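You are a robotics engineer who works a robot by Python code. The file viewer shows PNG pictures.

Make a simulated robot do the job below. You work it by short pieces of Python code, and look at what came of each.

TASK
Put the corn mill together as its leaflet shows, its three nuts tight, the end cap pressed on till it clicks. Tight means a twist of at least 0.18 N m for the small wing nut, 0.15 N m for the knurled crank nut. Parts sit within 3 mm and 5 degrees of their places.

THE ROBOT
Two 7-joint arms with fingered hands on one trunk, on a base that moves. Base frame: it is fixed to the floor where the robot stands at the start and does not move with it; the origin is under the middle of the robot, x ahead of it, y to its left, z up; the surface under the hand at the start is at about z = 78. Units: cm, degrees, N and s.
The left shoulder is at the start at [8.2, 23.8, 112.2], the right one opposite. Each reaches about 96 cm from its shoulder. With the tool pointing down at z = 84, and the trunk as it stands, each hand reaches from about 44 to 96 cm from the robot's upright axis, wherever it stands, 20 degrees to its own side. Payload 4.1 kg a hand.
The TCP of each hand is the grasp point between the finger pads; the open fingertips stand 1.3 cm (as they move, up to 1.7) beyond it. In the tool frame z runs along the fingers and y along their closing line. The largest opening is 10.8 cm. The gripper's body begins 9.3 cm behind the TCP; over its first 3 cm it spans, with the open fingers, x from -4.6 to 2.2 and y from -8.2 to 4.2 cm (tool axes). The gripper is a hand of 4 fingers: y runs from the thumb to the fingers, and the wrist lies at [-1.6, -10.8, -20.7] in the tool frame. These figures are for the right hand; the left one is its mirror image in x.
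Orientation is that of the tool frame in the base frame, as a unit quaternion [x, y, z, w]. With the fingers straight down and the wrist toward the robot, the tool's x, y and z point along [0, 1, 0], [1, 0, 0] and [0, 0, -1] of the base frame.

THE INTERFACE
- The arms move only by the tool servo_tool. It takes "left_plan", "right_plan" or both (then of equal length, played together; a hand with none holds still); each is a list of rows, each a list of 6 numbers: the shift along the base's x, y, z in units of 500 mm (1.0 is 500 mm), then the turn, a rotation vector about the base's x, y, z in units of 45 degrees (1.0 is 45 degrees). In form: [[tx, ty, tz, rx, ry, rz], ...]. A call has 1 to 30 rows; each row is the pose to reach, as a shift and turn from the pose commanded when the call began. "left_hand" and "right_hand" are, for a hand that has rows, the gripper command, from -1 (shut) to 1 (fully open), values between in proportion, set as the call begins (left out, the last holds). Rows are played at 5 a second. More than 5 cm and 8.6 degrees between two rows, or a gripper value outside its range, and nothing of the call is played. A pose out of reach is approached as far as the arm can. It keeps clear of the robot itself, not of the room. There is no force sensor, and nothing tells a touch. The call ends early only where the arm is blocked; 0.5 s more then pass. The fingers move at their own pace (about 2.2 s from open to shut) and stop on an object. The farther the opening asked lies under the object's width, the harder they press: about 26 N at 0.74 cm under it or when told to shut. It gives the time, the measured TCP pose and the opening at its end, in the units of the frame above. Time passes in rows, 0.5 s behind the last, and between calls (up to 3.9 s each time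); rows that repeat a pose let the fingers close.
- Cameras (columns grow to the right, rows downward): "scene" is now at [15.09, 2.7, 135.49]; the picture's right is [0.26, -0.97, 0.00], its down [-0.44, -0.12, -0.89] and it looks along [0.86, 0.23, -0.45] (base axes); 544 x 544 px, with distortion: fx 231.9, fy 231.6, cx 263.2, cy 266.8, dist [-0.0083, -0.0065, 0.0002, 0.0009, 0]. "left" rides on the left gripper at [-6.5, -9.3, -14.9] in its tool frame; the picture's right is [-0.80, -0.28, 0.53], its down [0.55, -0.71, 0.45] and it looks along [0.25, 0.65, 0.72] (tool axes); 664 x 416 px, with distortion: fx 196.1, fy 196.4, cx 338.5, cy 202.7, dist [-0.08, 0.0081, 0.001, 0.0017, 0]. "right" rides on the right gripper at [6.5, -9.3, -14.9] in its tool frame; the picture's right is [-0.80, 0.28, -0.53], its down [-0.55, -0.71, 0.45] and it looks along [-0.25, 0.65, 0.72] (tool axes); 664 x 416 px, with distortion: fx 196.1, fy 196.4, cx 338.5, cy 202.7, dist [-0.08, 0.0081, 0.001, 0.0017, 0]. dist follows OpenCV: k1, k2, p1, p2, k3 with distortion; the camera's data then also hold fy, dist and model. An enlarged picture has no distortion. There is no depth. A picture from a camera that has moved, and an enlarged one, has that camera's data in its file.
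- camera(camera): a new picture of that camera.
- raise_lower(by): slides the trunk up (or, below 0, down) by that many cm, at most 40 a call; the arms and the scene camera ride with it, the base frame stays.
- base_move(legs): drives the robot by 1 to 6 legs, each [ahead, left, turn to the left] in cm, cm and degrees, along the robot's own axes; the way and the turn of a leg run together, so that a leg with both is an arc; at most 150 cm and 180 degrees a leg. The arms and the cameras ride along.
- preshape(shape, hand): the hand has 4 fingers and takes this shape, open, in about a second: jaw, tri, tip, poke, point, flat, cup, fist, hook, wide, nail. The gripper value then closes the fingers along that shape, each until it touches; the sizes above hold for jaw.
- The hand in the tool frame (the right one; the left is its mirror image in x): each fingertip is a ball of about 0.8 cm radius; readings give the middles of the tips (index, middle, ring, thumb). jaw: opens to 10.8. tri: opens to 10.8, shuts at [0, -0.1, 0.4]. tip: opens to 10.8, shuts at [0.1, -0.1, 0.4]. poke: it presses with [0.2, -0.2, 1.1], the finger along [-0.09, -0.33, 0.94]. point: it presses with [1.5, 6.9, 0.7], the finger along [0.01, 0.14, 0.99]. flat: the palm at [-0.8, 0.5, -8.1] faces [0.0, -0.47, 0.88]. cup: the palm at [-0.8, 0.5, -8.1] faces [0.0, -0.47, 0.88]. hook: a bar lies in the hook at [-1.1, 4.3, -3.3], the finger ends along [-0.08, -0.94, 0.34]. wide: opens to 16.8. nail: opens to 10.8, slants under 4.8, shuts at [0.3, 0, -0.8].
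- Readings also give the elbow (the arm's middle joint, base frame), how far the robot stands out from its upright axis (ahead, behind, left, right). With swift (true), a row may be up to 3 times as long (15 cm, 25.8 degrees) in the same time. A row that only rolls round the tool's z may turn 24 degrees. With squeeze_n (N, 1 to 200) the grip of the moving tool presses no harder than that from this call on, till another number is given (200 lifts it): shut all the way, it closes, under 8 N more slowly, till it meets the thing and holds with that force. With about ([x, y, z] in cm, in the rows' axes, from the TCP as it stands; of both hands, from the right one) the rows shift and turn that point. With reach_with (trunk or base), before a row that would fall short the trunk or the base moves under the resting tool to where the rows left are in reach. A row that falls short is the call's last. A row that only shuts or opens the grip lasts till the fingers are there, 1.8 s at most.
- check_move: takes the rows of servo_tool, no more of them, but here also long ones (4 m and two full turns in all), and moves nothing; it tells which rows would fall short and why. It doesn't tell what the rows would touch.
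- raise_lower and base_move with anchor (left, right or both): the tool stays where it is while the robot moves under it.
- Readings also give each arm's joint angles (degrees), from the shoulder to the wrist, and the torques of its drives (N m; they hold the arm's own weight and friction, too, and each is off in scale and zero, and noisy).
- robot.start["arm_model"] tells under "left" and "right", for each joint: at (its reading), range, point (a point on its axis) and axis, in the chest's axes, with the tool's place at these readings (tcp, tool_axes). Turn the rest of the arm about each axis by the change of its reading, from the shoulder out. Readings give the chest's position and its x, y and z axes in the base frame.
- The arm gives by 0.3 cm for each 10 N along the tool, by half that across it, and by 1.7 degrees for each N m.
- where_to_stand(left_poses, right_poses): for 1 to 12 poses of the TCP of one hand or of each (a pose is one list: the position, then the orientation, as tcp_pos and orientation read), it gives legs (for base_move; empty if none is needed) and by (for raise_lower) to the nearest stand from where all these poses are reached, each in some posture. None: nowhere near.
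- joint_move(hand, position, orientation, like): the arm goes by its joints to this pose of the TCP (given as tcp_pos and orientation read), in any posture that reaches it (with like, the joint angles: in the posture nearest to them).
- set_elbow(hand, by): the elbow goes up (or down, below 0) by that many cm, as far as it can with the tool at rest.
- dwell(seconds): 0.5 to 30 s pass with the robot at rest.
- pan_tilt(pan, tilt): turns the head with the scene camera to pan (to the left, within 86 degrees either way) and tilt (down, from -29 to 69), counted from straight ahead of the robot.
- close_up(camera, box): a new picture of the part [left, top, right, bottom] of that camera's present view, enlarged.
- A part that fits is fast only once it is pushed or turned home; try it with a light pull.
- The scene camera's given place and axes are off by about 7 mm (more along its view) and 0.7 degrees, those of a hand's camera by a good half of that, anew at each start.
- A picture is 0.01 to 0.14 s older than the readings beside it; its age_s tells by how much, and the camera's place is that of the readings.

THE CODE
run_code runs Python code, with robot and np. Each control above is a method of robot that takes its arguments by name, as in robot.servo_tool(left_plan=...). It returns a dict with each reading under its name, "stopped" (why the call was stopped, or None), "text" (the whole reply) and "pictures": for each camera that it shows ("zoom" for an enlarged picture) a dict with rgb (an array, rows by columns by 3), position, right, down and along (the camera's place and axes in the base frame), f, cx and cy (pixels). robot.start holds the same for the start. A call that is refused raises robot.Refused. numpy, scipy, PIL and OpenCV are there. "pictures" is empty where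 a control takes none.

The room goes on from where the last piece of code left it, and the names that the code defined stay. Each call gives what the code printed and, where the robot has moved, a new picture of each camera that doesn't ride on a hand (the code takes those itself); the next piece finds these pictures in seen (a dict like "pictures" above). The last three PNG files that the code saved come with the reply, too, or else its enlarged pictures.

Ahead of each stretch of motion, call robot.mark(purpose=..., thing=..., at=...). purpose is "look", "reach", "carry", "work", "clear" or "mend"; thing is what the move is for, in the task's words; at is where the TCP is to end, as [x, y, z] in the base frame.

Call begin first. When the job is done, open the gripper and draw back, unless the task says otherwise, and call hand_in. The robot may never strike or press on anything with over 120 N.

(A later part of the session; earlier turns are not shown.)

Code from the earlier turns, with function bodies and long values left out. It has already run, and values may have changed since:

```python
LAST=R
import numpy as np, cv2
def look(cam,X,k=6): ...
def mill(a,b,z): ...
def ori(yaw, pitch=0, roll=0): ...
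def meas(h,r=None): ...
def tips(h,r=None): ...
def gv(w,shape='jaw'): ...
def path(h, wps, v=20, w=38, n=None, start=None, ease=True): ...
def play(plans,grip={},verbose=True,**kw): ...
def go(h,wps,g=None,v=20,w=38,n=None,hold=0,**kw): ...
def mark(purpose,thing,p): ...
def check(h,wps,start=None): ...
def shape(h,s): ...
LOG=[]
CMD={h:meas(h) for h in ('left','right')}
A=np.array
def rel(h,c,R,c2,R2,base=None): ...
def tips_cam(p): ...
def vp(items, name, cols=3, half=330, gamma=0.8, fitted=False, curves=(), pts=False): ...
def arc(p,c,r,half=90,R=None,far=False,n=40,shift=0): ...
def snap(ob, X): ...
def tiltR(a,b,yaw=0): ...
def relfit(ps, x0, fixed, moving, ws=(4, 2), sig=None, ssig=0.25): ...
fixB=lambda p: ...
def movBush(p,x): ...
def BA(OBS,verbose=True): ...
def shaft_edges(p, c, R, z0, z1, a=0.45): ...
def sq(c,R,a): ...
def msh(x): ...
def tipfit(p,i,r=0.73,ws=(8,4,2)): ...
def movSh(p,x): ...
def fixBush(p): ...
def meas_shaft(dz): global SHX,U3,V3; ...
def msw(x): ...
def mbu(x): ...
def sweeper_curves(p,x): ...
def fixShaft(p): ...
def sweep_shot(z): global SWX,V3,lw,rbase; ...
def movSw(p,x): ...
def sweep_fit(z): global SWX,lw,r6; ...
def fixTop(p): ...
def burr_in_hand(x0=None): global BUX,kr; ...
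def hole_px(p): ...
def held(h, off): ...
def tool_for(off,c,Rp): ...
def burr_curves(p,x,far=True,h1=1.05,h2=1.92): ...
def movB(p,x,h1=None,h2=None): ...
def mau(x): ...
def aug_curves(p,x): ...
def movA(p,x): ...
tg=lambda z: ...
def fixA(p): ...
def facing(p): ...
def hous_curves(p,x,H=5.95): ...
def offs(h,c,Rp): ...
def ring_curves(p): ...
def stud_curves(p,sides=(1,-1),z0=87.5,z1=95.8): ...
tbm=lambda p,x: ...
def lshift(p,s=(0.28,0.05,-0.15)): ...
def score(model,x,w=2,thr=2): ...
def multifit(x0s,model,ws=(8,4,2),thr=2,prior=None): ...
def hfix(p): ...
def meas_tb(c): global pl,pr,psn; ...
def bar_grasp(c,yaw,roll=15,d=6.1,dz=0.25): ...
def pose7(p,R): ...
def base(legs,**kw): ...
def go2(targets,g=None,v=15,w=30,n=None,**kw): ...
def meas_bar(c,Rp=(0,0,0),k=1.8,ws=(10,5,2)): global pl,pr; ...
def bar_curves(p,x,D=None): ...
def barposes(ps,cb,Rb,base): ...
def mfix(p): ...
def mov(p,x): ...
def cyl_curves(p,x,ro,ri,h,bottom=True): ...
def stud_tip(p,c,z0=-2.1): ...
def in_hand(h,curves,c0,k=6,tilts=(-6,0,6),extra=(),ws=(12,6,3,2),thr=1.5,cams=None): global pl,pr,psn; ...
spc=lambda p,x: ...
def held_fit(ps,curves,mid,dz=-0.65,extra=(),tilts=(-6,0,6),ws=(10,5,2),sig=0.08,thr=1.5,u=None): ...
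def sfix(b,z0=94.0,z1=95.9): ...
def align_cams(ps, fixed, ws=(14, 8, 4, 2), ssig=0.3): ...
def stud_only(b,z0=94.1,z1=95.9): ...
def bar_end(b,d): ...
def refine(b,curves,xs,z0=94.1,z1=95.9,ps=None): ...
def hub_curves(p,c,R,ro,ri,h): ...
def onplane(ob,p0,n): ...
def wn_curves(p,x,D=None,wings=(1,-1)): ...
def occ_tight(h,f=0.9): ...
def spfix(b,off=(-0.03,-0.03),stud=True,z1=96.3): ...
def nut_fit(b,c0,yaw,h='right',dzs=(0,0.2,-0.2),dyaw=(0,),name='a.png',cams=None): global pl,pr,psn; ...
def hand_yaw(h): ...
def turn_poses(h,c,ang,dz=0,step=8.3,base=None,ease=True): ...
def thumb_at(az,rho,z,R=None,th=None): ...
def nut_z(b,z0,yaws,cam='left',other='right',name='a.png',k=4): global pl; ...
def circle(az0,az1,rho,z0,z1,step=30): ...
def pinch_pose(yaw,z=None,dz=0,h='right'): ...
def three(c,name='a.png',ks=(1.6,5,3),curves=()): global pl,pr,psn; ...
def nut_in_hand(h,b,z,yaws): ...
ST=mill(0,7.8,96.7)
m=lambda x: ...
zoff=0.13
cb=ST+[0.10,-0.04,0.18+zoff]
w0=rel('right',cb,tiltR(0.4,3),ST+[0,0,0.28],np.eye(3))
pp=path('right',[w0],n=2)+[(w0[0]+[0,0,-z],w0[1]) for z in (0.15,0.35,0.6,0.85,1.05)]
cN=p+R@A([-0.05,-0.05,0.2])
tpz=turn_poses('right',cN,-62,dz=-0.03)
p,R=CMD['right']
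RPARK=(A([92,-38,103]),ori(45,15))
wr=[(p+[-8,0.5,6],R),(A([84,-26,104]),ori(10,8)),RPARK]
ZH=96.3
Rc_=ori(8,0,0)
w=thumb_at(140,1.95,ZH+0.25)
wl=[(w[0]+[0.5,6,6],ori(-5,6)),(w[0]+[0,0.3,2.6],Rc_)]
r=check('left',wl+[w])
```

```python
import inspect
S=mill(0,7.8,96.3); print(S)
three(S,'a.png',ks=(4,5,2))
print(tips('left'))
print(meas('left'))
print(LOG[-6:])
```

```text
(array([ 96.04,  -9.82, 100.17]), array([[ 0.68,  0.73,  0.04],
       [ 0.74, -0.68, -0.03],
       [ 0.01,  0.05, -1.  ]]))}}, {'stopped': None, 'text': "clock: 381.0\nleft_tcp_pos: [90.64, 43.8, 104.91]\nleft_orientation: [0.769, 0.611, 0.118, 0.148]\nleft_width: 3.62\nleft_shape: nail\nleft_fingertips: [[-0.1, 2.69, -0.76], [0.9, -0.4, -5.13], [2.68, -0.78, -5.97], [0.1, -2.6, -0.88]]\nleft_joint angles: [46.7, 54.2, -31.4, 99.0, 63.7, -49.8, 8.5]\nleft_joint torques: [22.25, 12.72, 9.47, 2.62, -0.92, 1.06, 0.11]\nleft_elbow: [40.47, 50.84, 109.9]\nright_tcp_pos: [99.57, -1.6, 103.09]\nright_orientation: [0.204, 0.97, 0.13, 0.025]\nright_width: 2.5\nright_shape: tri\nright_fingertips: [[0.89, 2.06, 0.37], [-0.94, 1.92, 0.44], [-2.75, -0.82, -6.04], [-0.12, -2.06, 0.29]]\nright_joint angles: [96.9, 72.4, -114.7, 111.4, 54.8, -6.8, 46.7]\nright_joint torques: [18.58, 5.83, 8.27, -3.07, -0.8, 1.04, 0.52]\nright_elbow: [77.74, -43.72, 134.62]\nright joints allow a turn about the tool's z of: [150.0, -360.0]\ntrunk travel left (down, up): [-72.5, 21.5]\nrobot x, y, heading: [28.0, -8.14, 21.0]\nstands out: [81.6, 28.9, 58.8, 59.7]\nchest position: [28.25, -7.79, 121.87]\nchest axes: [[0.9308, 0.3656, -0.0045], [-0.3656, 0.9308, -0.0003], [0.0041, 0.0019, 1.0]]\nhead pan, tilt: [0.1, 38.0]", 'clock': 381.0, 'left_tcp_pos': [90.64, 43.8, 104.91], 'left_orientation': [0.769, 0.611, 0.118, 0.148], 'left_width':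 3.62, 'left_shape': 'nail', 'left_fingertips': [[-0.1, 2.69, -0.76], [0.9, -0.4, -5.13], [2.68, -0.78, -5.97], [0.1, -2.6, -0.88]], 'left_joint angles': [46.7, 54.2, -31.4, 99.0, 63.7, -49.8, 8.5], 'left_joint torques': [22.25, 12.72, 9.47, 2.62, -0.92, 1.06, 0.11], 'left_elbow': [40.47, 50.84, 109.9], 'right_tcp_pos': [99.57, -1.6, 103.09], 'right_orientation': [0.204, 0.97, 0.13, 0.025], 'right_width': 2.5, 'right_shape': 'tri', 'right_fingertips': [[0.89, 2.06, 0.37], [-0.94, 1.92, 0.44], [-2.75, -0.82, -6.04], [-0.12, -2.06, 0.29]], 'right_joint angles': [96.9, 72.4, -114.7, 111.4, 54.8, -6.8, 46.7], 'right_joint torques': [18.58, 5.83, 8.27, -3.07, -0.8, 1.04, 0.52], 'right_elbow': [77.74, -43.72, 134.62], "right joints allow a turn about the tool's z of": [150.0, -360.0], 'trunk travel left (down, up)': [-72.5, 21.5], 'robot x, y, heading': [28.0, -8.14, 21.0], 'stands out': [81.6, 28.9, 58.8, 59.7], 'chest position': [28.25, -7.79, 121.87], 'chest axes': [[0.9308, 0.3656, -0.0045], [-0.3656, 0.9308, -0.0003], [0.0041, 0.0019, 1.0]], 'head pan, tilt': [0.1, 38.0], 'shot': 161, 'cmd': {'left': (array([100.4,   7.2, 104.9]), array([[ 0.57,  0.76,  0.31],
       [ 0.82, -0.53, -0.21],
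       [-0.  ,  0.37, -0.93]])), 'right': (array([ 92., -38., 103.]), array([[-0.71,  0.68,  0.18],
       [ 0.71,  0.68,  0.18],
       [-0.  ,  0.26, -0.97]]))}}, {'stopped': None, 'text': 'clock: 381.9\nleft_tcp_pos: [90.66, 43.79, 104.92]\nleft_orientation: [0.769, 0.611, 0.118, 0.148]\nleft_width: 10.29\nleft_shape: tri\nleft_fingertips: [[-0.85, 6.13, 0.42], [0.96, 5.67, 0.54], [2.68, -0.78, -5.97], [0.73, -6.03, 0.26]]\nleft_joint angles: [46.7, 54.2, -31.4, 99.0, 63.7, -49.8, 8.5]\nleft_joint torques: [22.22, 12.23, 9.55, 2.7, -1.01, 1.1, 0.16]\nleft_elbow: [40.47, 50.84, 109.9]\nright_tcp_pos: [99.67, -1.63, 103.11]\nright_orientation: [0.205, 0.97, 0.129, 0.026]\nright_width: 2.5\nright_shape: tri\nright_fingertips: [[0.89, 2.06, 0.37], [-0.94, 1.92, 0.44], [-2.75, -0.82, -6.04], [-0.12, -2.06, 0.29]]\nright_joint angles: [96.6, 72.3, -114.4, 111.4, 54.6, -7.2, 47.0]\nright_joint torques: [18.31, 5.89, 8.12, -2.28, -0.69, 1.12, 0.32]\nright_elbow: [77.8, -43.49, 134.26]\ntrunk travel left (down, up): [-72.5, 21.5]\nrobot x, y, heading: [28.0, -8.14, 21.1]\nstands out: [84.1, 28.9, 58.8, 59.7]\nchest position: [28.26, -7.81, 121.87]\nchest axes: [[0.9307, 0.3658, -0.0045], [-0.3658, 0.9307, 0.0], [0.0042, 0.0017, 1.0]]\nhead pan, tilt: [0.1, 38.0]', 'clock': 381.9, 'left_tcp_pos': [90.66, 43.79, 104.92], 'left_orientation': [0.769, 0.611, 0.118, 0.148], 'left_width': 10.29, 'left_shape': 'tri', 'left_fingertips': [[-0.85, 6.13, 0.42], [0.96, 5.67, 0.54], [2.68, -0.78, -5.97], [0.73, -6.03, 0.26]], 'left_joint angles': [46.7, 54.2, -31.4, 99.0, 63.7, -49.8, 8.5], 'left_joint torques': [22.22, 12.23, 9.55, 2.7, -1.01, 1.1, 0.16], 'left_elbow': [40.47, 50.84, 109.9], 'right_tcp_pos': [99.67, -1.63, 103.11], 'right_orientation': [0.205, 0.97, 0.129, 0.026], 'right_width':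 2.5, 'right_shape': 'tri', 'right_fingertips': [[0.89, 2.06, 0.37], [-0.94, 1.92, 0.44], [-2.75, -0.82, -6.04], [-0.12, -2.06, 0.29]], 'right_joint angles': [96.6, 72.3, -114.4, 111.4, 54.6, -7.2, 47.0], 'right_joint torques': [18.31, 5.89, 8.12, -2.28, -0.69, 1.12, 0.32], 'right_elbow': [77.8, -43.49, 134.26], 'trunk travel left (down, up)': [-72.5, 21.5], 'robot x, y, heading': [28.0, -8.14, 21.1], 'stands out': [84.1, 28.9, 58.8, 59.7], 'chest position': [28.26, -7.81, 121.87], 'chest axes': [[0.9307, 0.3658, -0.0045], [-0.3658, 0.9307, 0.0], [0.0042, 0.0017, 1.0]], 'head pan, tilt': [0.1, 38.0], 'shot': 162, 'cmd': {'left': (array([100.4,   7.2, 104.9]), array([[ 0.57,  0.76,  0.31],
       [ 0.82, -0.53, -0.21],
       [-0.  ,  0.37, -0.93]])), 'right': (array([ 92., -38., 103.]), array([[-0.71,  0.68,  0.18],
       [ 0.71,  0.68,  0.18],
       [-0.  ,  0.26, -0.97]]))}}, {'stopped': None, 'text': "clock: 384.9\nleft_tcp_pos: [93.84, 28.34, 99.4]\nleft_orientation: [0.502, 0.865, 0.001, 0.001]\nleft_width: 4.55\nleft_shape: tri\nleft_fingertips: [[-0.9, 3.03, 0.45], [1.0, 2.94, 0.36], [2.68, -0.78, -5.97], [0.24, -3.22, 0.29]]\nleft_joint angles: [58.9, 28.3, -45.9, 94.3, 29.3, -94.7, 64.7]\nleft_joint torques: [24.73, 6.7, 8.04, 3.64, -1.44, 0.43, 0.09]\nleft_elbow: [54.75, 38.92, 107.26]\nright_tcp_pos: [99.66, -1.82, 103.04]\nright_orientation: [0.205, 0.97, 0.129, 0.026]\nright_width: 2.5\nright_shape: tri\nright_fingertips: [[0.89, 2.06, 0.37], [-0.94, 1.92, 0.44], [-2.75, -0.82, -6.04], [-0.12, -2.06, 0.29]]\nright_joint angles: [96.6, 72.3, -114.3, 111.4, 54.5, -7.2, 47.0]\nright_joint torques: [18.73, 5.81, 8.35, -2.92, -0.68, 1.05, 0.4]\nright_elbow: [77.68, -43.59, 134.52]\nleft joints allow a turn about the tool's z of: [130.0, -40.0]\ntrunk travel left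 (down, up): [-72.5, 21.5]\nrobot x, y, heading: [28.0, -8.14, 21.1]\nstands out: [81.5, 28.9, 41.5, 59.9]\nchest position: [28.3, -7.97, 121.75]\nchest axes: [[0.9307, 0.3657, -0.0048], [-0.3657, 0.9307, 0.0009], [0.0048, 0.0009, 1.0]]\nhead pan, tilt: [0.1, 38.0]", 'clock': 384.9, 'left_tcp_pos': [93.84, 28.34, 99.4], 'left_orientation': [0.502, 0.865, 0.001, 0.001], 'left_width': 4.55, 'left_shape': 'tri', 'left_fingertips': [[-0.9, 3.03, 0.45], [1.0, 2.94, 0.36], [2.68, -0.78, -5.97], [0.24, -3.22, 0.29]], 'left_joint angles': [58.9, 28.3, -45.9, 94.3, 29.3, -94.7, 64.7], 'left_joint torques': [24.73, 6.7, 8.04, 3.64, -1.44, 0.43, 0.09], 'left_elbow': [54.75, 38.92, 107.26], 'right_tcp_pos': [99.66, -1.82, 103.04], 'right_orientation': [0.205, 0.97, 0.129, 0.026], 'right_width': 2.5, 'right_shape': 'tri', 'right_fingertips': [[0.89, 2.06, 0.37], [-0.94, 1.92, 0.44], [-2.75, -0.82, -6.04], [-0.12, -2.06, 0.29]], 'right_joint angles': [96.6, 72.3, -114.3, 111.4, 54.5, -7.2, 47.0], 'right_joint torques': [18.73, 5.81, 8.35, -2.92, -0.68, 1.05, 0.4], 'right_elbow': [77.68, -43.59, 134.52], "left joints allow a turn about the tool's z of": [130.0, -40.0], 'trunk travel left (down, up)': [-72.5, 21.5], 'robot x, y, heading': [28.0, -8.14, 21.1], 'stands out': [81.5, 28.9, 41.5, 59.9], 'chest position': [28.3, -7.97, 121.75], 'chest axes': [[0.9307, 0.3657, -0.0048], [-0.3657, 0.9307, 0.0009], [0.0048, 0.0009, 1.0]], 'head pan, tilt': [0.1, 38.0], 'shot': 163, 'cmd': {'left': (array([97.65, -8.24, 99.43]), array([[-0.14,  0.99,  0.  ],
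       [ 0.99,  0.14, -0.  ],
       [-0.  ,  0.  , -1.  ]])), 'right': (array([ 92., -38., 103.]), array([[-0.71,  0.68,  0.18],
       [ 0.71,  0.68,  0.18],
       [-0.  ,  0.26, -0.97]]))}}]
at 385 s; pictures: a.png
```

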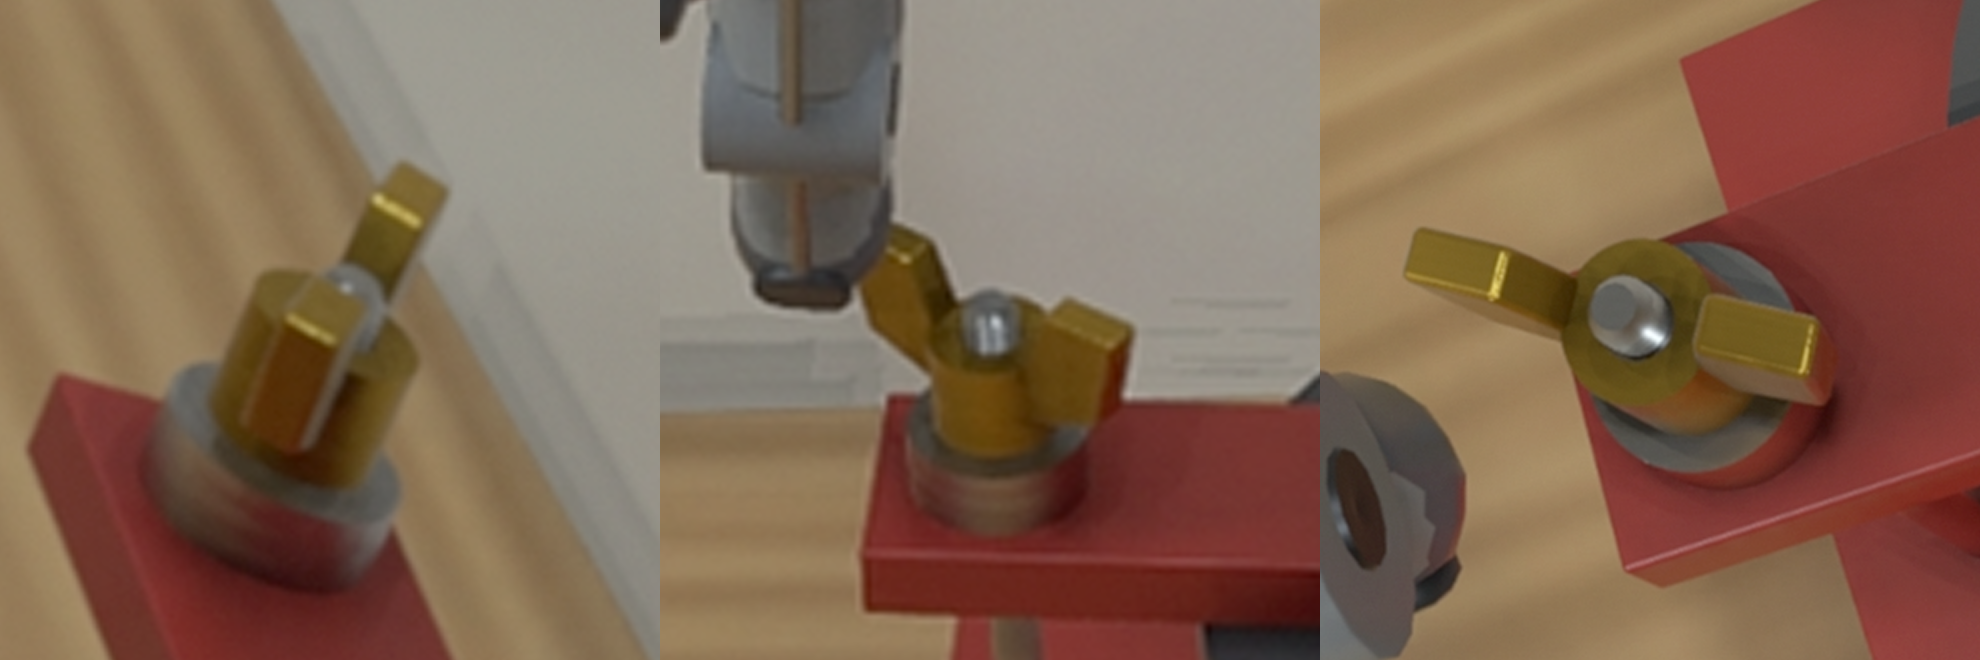

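```python
AXN=A([96.15,-9.9,0]); ZH=96.3; TH_=[0.26,-3.15,0.29]
p1=thumb_at(140,1.95,ZH+0.25)
P=circle(140,140-780,1.85,ZH+0.25,ZH+0.05)
mark('work','left wing nut',P[-1][0])
d=path('left',[p1],v=10)
print(len(d),len(P))
d=d if len(d)+len(P)<=30 else [(CMD['left'][0]*0.6+p1[0]*0.4,Rc_),p1]
r=play({'left':d+P})
print(tips('left'), r['left_fingertips'])
three(mill(0,7.8,96.0),'a.png',ks=(4,5,2))
```

```text
3 27
left t391.3 tcp [99.58 -7.76 96.55] err [-0.04  0.13 -0.09] rot err [0.09 0.07 0.14] w 4.49 q [58.6, 27.6, -47.7, 88.7, 28.6, -89.4, 63.7] stopped None
Traceback (most recent call last):
  File "code190", line 9, in <module>
    print(tips('left'), r['left_fingertips'])
                        ~^^^^^^^^^^^^^^^^^^^
TypeError: 'bool' object is not subscriptable
at 391 s; pictures: scene
```

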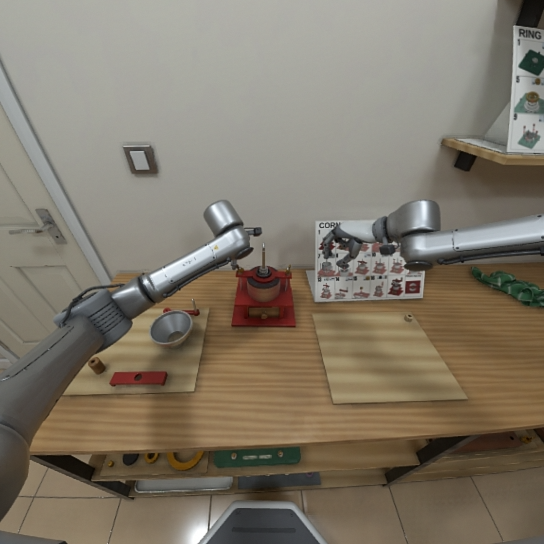

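```python
print(LAST['left_fingertips'] if isinstance(LAST,dict) else type(LAST)); print(tips('left'))
three(mill(0,7.8,96.0),'a.png',ks=(4,5,2))
pb=look('scene',mill(0,0,94),6); vp([(pb,mill(0,0,94),2.2)],'b.png',cols=1,half=600)
```

```text
[[-0.9, 3.03, 0.45], [1.0, 2.94, 0.36], [2.68, -0.78, -5.97], [0.28, -2.95, 0.35]]
[[102.71  -8.23  96.1 ]
 [102.35  -6.36  96.19]
 [ 98.44  -5.23 102.53]
 [ 96.62  -7.9   96.2 ]]
at 392 s; pictures: a.png, b.png
```

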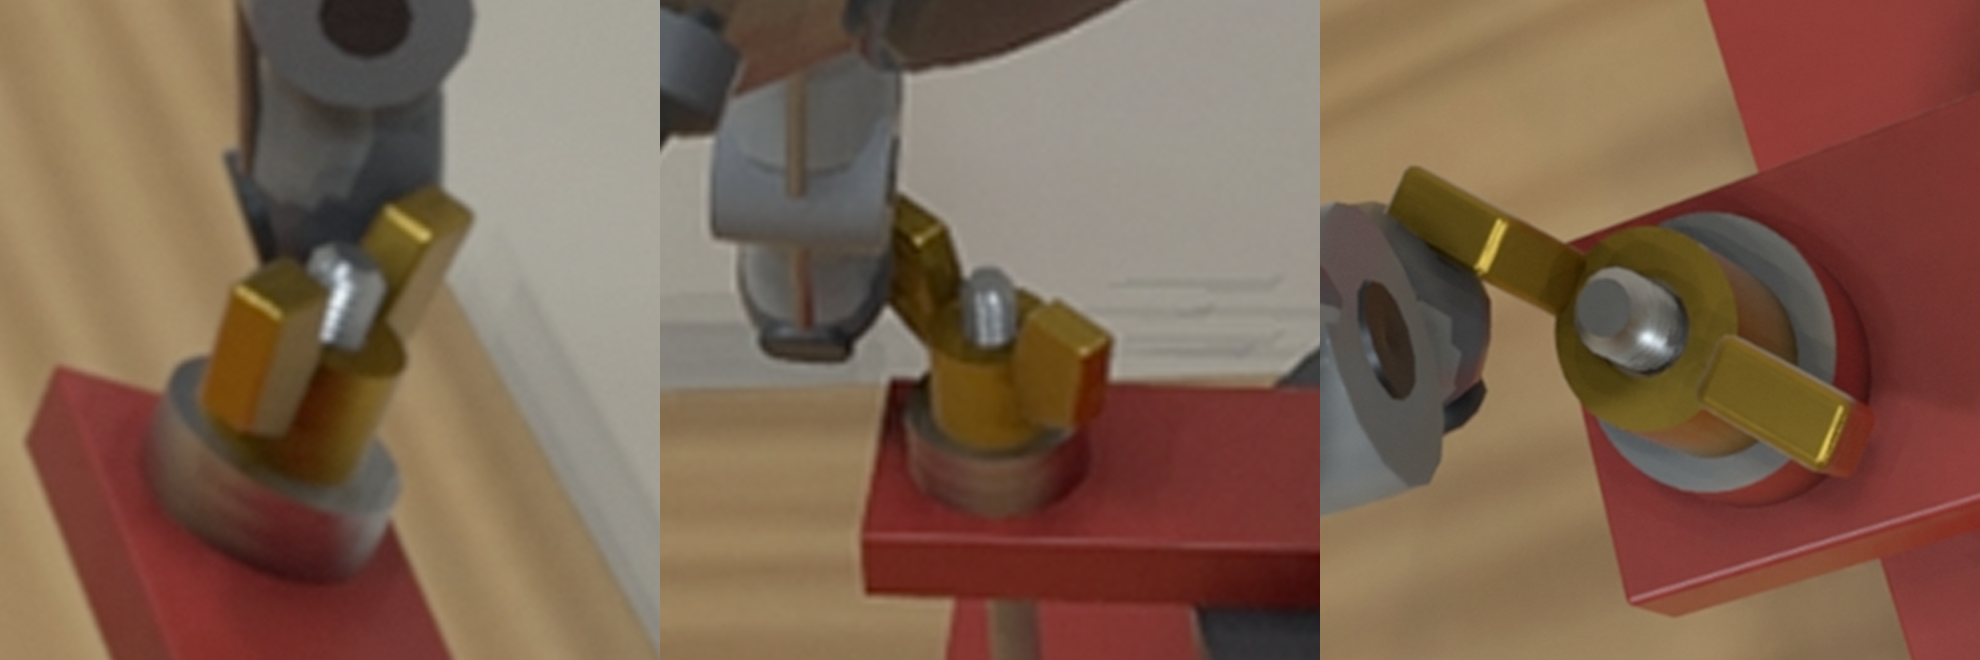

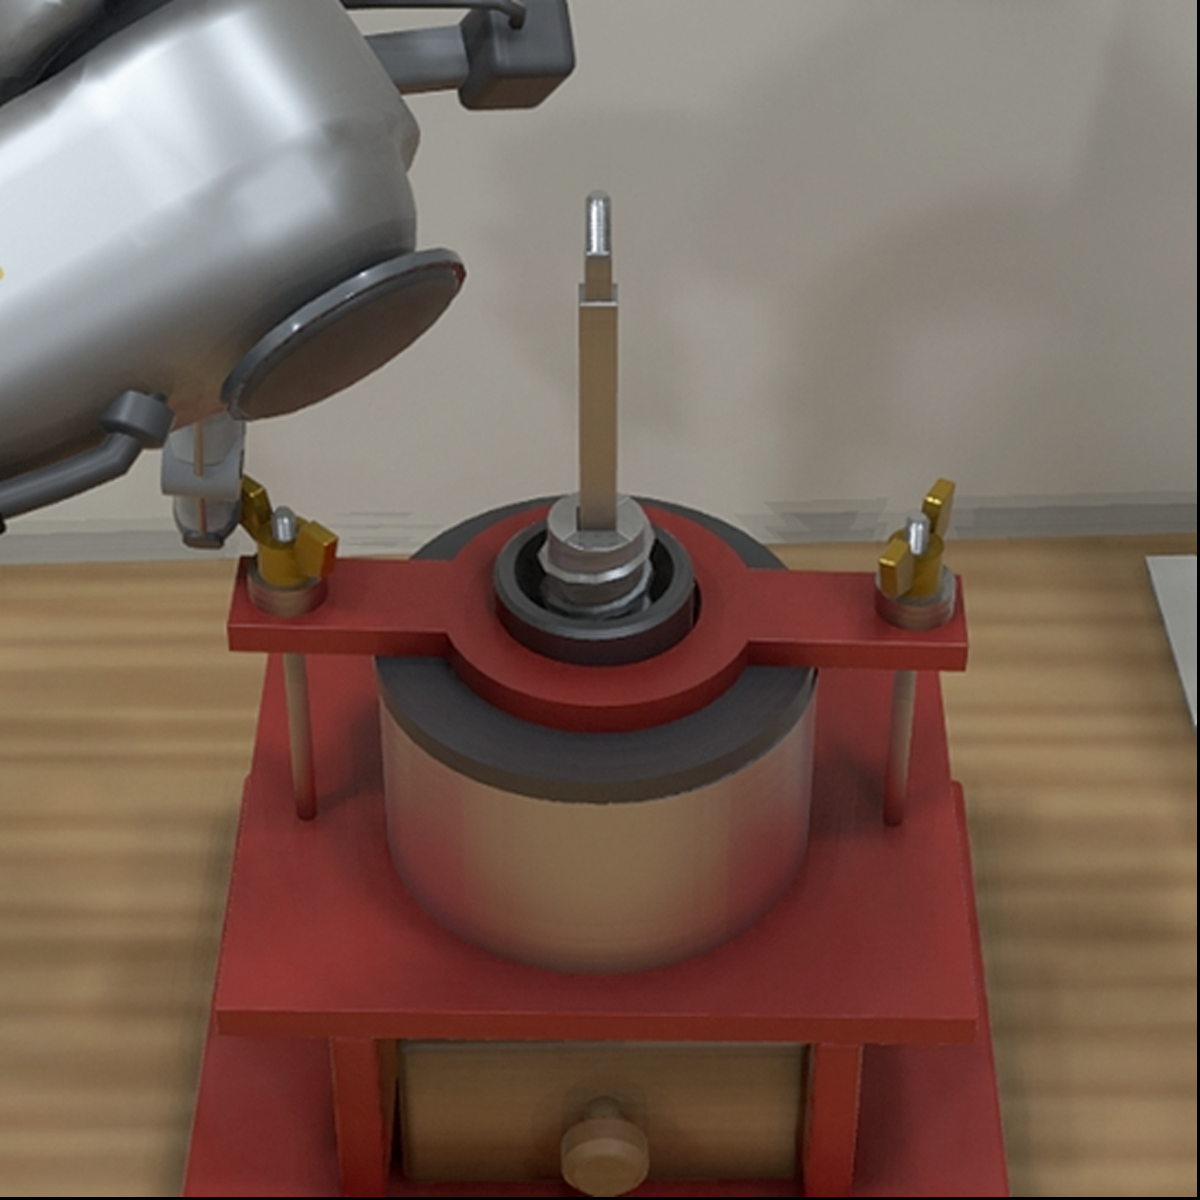

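```python
P=circle(80,80-360,1.85,ZH+0.05,ZH-0.05)
mark('work','left wing nut',P[-1][0])
play({'left':P})
print(LAST['left_fingertips'])
three(mill(0,7.8,96.0),'a.png',ks=(4,5,2))
pb=look('scene',mill(0,0,94),6); vp([(pb,mill(0,0,94),2.2)],'b.png',cols=1,half=600,curves=bar_curves(pb,[*mill(0,0,93.87),0,0,-0.6]) if False else ())
```

```text
left t394.6 tcp [99.6  -7.83 96.57] err [-0.02  0.07  0.03] rot err [0.09 0.07 0.14] w 4.6 q [58.5, 27.5, -47.7, 88.7, 28.5, -89.3, 63.7] stopped None
[[-0.9, 3.03, 0.45], [1.0, 2.94, 0.36], [2.68, -0.78, -5.97], [0.36, -3.03, 0.24]]
at 395 s; pictures: scene, a.png, b.png
```

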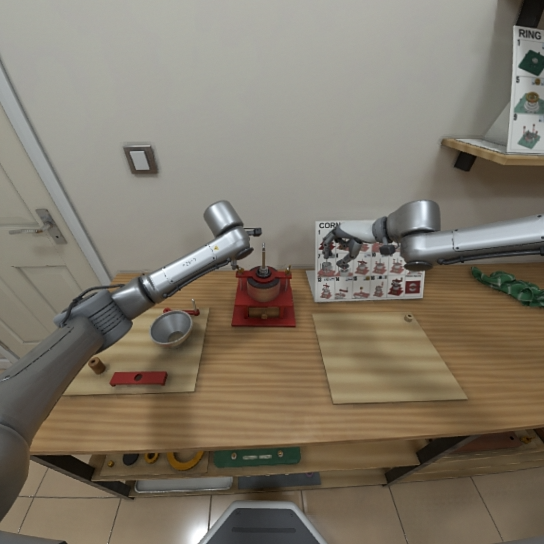

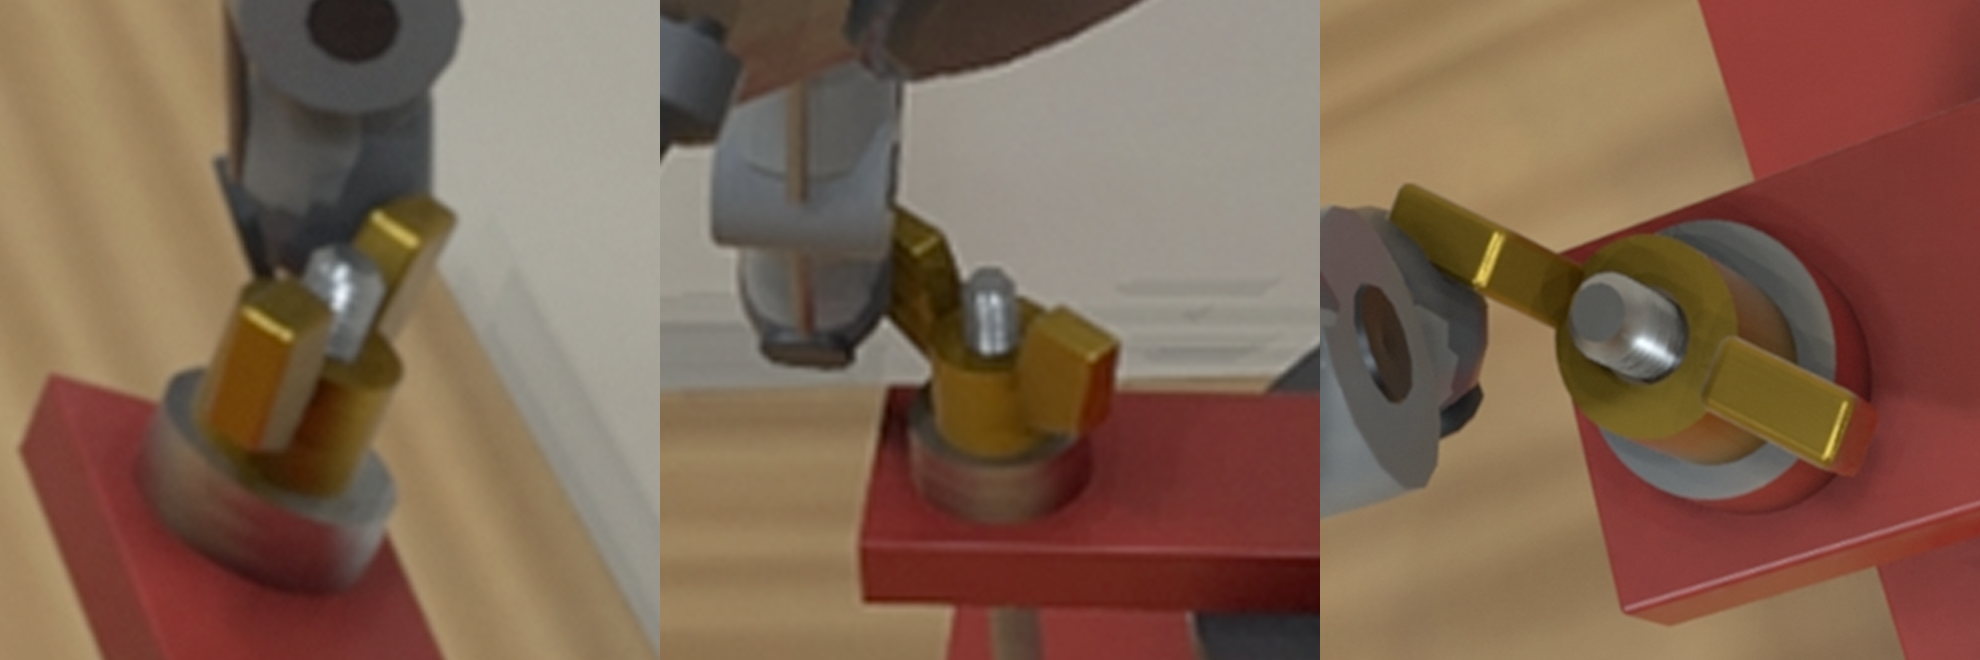

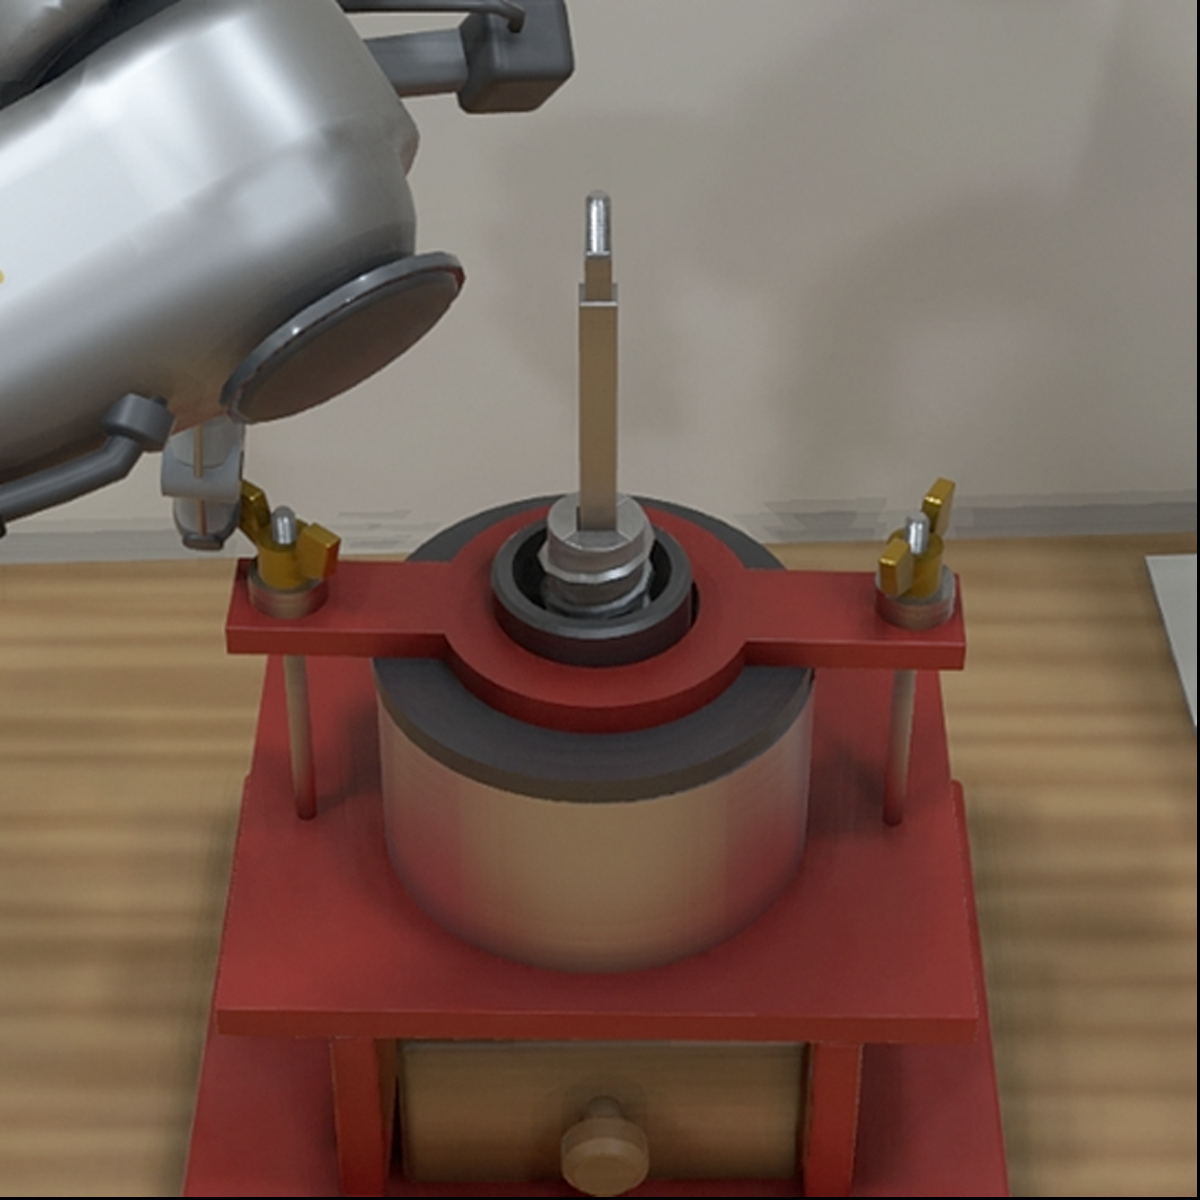

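```python
az=80-360
def defl(): 
    t=A(LAST['left_fingertips'][3]); return t-A([0.24,-3.22,0.29])
for step in (200,90):
    P=circle(az,az-step,1.85,ZH-0.05-0.02,ZH-0.1); az-=step
    mark('work','left wing nut',P[-1][0])
    play({'left':P})
    print(az%360,defl(),np.linalg.norm(defl()))
    if np.linalg.norm(defl())>0.55: break
three(mill(0,7.8,96.0),'a.png',ks=(4,5,2))
pb=look('scene',mill(0,0,94),6); vp([(pb,mill(0,0,94),2.2)],'b.png',cols=1,half=600)
```

```text
left t397.1 tcp [ 98.44 -11.38  96.59] err [ 0.06 -0.06  0.1 ] rot err [0.09 0.07 0.24] w 4.49 q [59.0, 24.0, -48.5, 89.1, 26.5, -91.8, 66.1] stopped None
240 [ 0.12  0.19 -0.05] 0.2302172886644271
left t398.5 tcp [97.48 -8.58 96.51] err [-0.23  0.22  0.02] rot err [0.09 0.07 0.24] w 5.0 q [57.3, 27.6, -47.9, 93.0, 27.6, -92.1, 65.8] stopped None
150 [ 0.13 -0.49  0.  ] 0.5069516742254628
at 398 s; pictures: scene, a.png, b.png
```

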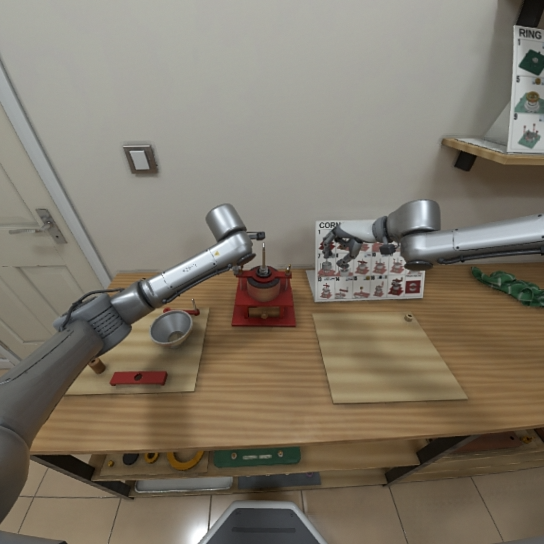

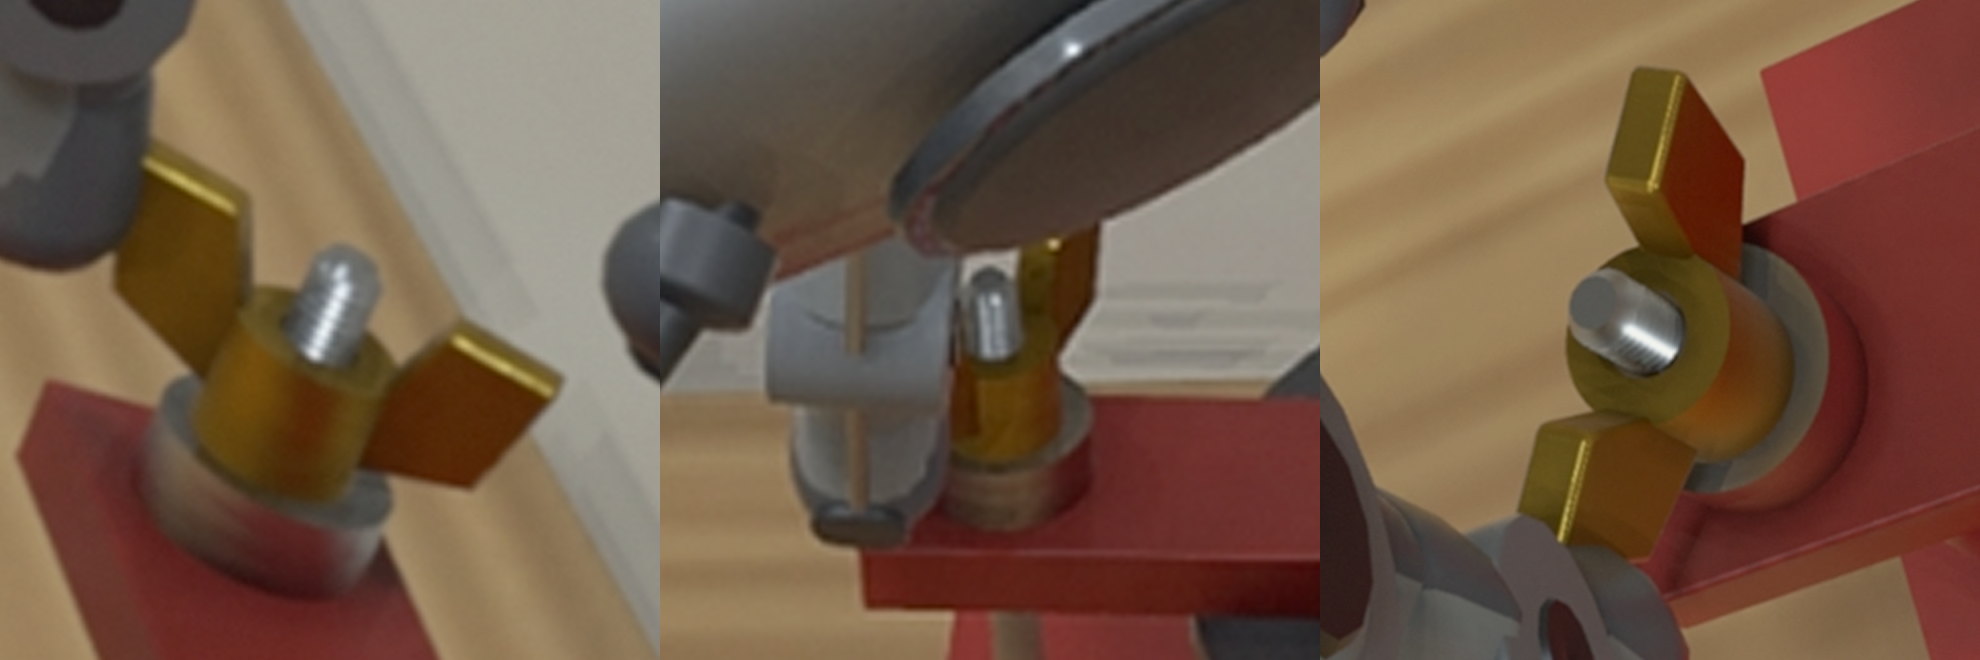

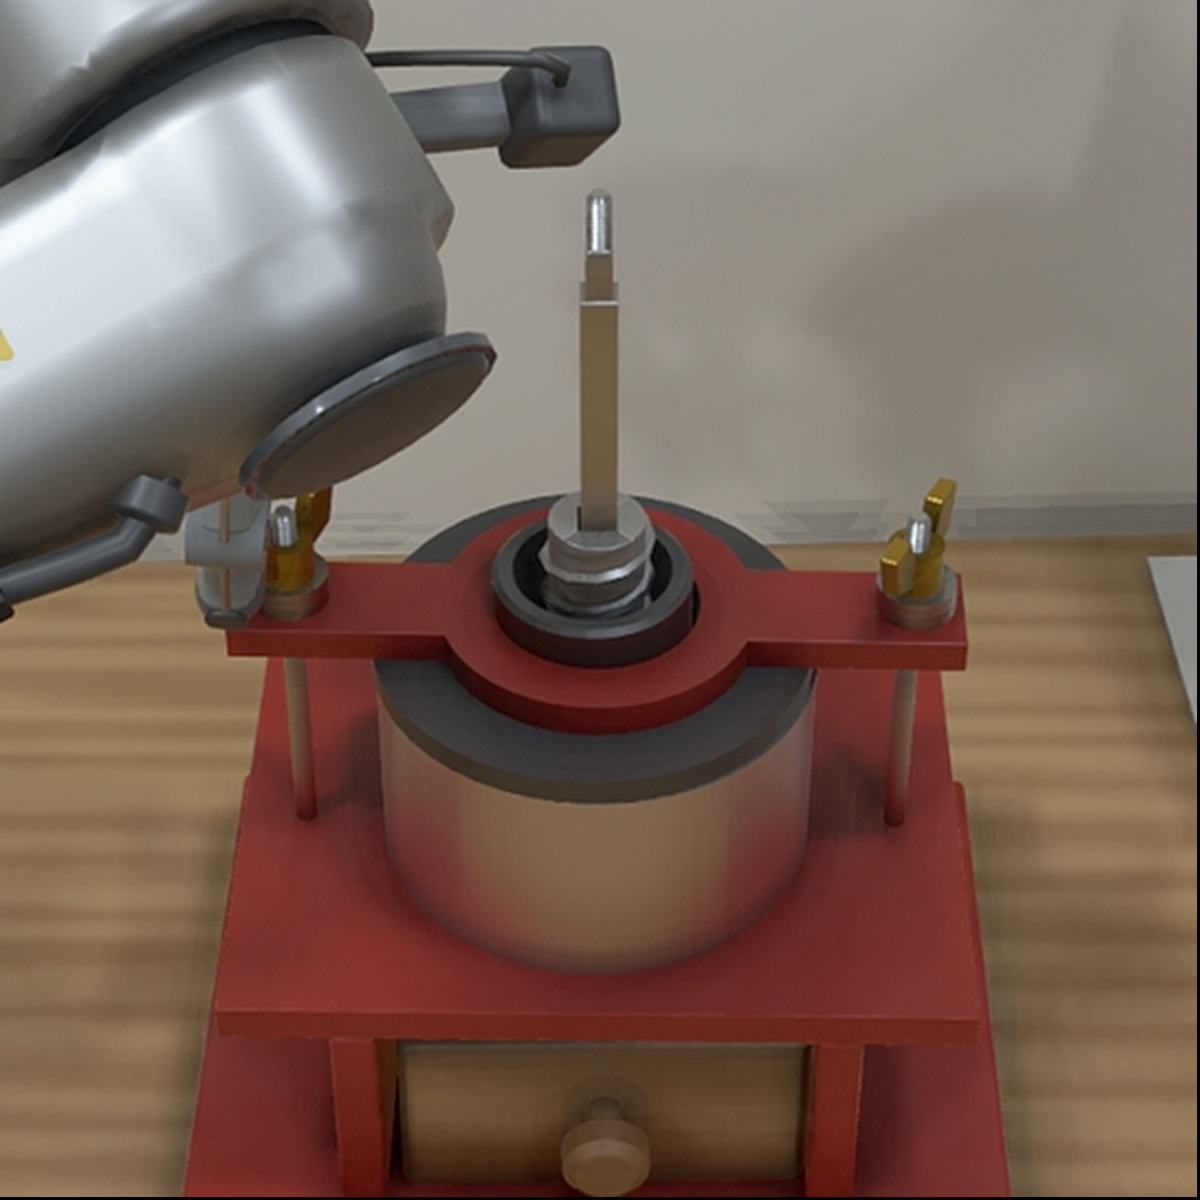

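```python
for r in LOG[-5:]:
    print(r['clock'],r['left_joint torques'],r['left_joint angles'],r['left_fingertips'][3],r['left_tcp_pos'])
T=[]
for i in range(6):
    r=robot.camera(camera='right'); print([k for k in r.keys()] if i==0 else '', r.get('left_joint torques'), r.get('clock'))
# earlier pinch phases of right hand in tri
for r in LOG:
    if r.get('clock',0)>300 and r.get('right_shape')=='tri' and r.get('right_width',9)<2.4:
        print(r['clock'],r['right_width'],r['right_fingertips'][0],r['right_fingertips'][1],r['right_fingertips'][3],r['right_joint torques'][4:])
```

```text
384.9 [24.73, 6.7, 8.04, 3.64, -1.44, 0.43, 0.09] [58.9, 28.3, -45.9, 94.3, 29.3, -94.7, 64.7] [0.24, -3.22, 0.29] [93.84, 28.34, 99.4]
391.3 [26.23, 6.87, 8.0, 3.74, -1.86, 0.81, 0.29] [58.6, 27.6, -47.7, 88.7, 28.6, -89.4, 63.7] [0.28, -2.95, 0.35] [95.45, 29.44, 96.55]
394.6 [26.45, 6.68, 8.23, 3.93, -1.92, 0.85, 0.28] [58.5, 27.5, -47.7, 88.7, 28.5, -89.3, 63.7] [0.36, -3.03, 0.24] [95.49, 29.39, 96.57]
397.1 [24.01, 5.78, 7.22, 3.84, -1.32, -0.41, 0.0] [59.0, 24.0, -48.5, 89.1, 26.5, -91.8, 66.1] [0.36, -3.03, 0.24] [95.72, 25.66, 96.59]
398.5 [25.51, 7.1, 8.45, 3.4, -1.98, 0.73, 0.18] [57.3, 27.6, -47.9, 93.0, 27.6, -92.1, 65.8] [0.37, -3.71, 0.29] [93.79, 27.91, 96.51]
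['stopped', 'text', 'taken', 'pictures'] None None
 None None
 None None
 None None
 None None
 None None
300.6 0.73 [0.87, 0.94, 0.43] [-0.92, 0.73, 0.36] [0.0, -1.27, 0.17] [-0.69, 0.92, 0.38]
303.5 0.63 [1.08, 0.87, 0.4] [-1.02, 0.81, 0.37] [-0.02, -1.26, 0.36] [-1.04, 0.23, 0.36]
322.2 2.09 [1.0, 1.55, 0.52] [-1.06, 1.73, 0.41] [-0.04, -1.95, 0.34] [-0.5, 0.85, 0.43]
324.6 0.38 [0.8, 0.48, 0.42] [-0.98, 0.77, 0.42] [0.04, -1.26, 0.22] [-1.95, 0.04, 0.33]
327.1 0.36 [0.85, 0.41, 0.36] [-0.94, 0.81, 0.41] [0.04, -1.26, 0.22] [-1.18, -1.01, 0.25]
337.6 0.58 [0.88, 0.78, 0.48] [-0.88, 0.9, 0.43] [0.04, -1.36, 0.31] [-0.47, 1.06, 0.31]
340.1 0.39 [0.87, 0.73, 0.36] [-0.91, 0.76, 0.39] [0.04, -1.36, 0.31] [-1.99, 0.64, 0.4]
342.6 0.43 [0.86, 0.52, 0.34] [-1.11, 0.79, 0.36] [-0.09, -1.18, 0.3] [-1.86, -1.12, 0.35]
363.4 0.42 [1.02, 0.58, 0.61] [-0.94, 0.78, 0.4] [-0.02, -1.46, 0.31] [-0.67, 0.51, 0.38]
365.1 0.32 [0.87, 0.76, 0.49] [-1.01, 0.77, 0.39] [0.01, -1.42, 0.3] [-0.6, 0.49, 0.34]
370.5 0.25 [0.97, 0.55, 0.51] [-0.89, 0.83, 0.41] [0.02, -1.26, 0.25] [-1.33, 0.77, 0.33]
372.4 0.24 [0.97, 0.55, 0.51] [-0.89, 0.83, 0.41] [0.02, -1.26, 0.25] [-1.39, 0.58, 0.44]
373.7 0.34 [0.97, 0.55, 0.51] [-1.04, 0.8, 0.44] [-0.01, -1.3, 0.4] [-0.87, 0.71, 0.44]
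376.0 0.41 [0.97, 0.55, 0.51] [-1.04, 0.8, 0.44] [0.0, -1.28, 0.24] [-0.54, 0.17, 0.22]
at 398 s; pictures: none, as the robot has not moved
```

```python
AXN=A([96.12,-9.9,0]); ZH=95.88
R50=ori(50,0,0)
p0,R0=CMD['left']
w1=(p0+A([-0.7,0.2,1.3]),ori(14,0,0))
w2=pinch_pose(38,dz=1.4,h='left')
w3=pinch_pose(50,dz=0.0,h='left')
c=check('left',[w1,w2,w3]); print(c['text'][:300])
mark('reach','left wing nut',w3[0])
if 'every row' in c['text']:
    go('left',[w1,w2,w3],v=10)
    print(tips('left'))
    three(mill(0,7.8,96.0),'a.png',ks=(2.5,4,1.5))
```

```text
3 rows: every row is in reach
left fingertips at the last pose, as now bent (base frame): [[94.8, 28.8, 95.7], [93.0, 29.4, 95.7], [90.2, 26.3, 102.1], [91.4, 22.9, 95.8]]
every row is in reach
left fingertips at the last pose, as now bent (base frame): [[94.8, 28.8, 95.7], [93.0, 29.4, 95.7], [90.2, 26.3, 102.1], [91.4, 22.9, 95.8]]
left t400.4 tcp [96.13 -9.85 96.01] err [-0.03  0.01 -0.1 ] rot err [0.37 0.18 0.1 ] w 4.47 q [61.6, 16.2, -49.3, 81.0, 20.5, -115.9, 99.9] stopped None
[[ 98.76  -8.1   95.56]
 [ 97.24  -6.95  95.67]
 [ 93.59  -8.77 102.  ]
 [ 93.84 -12.07  95.64]]
at 400 s; pictures: scene, a.png
```

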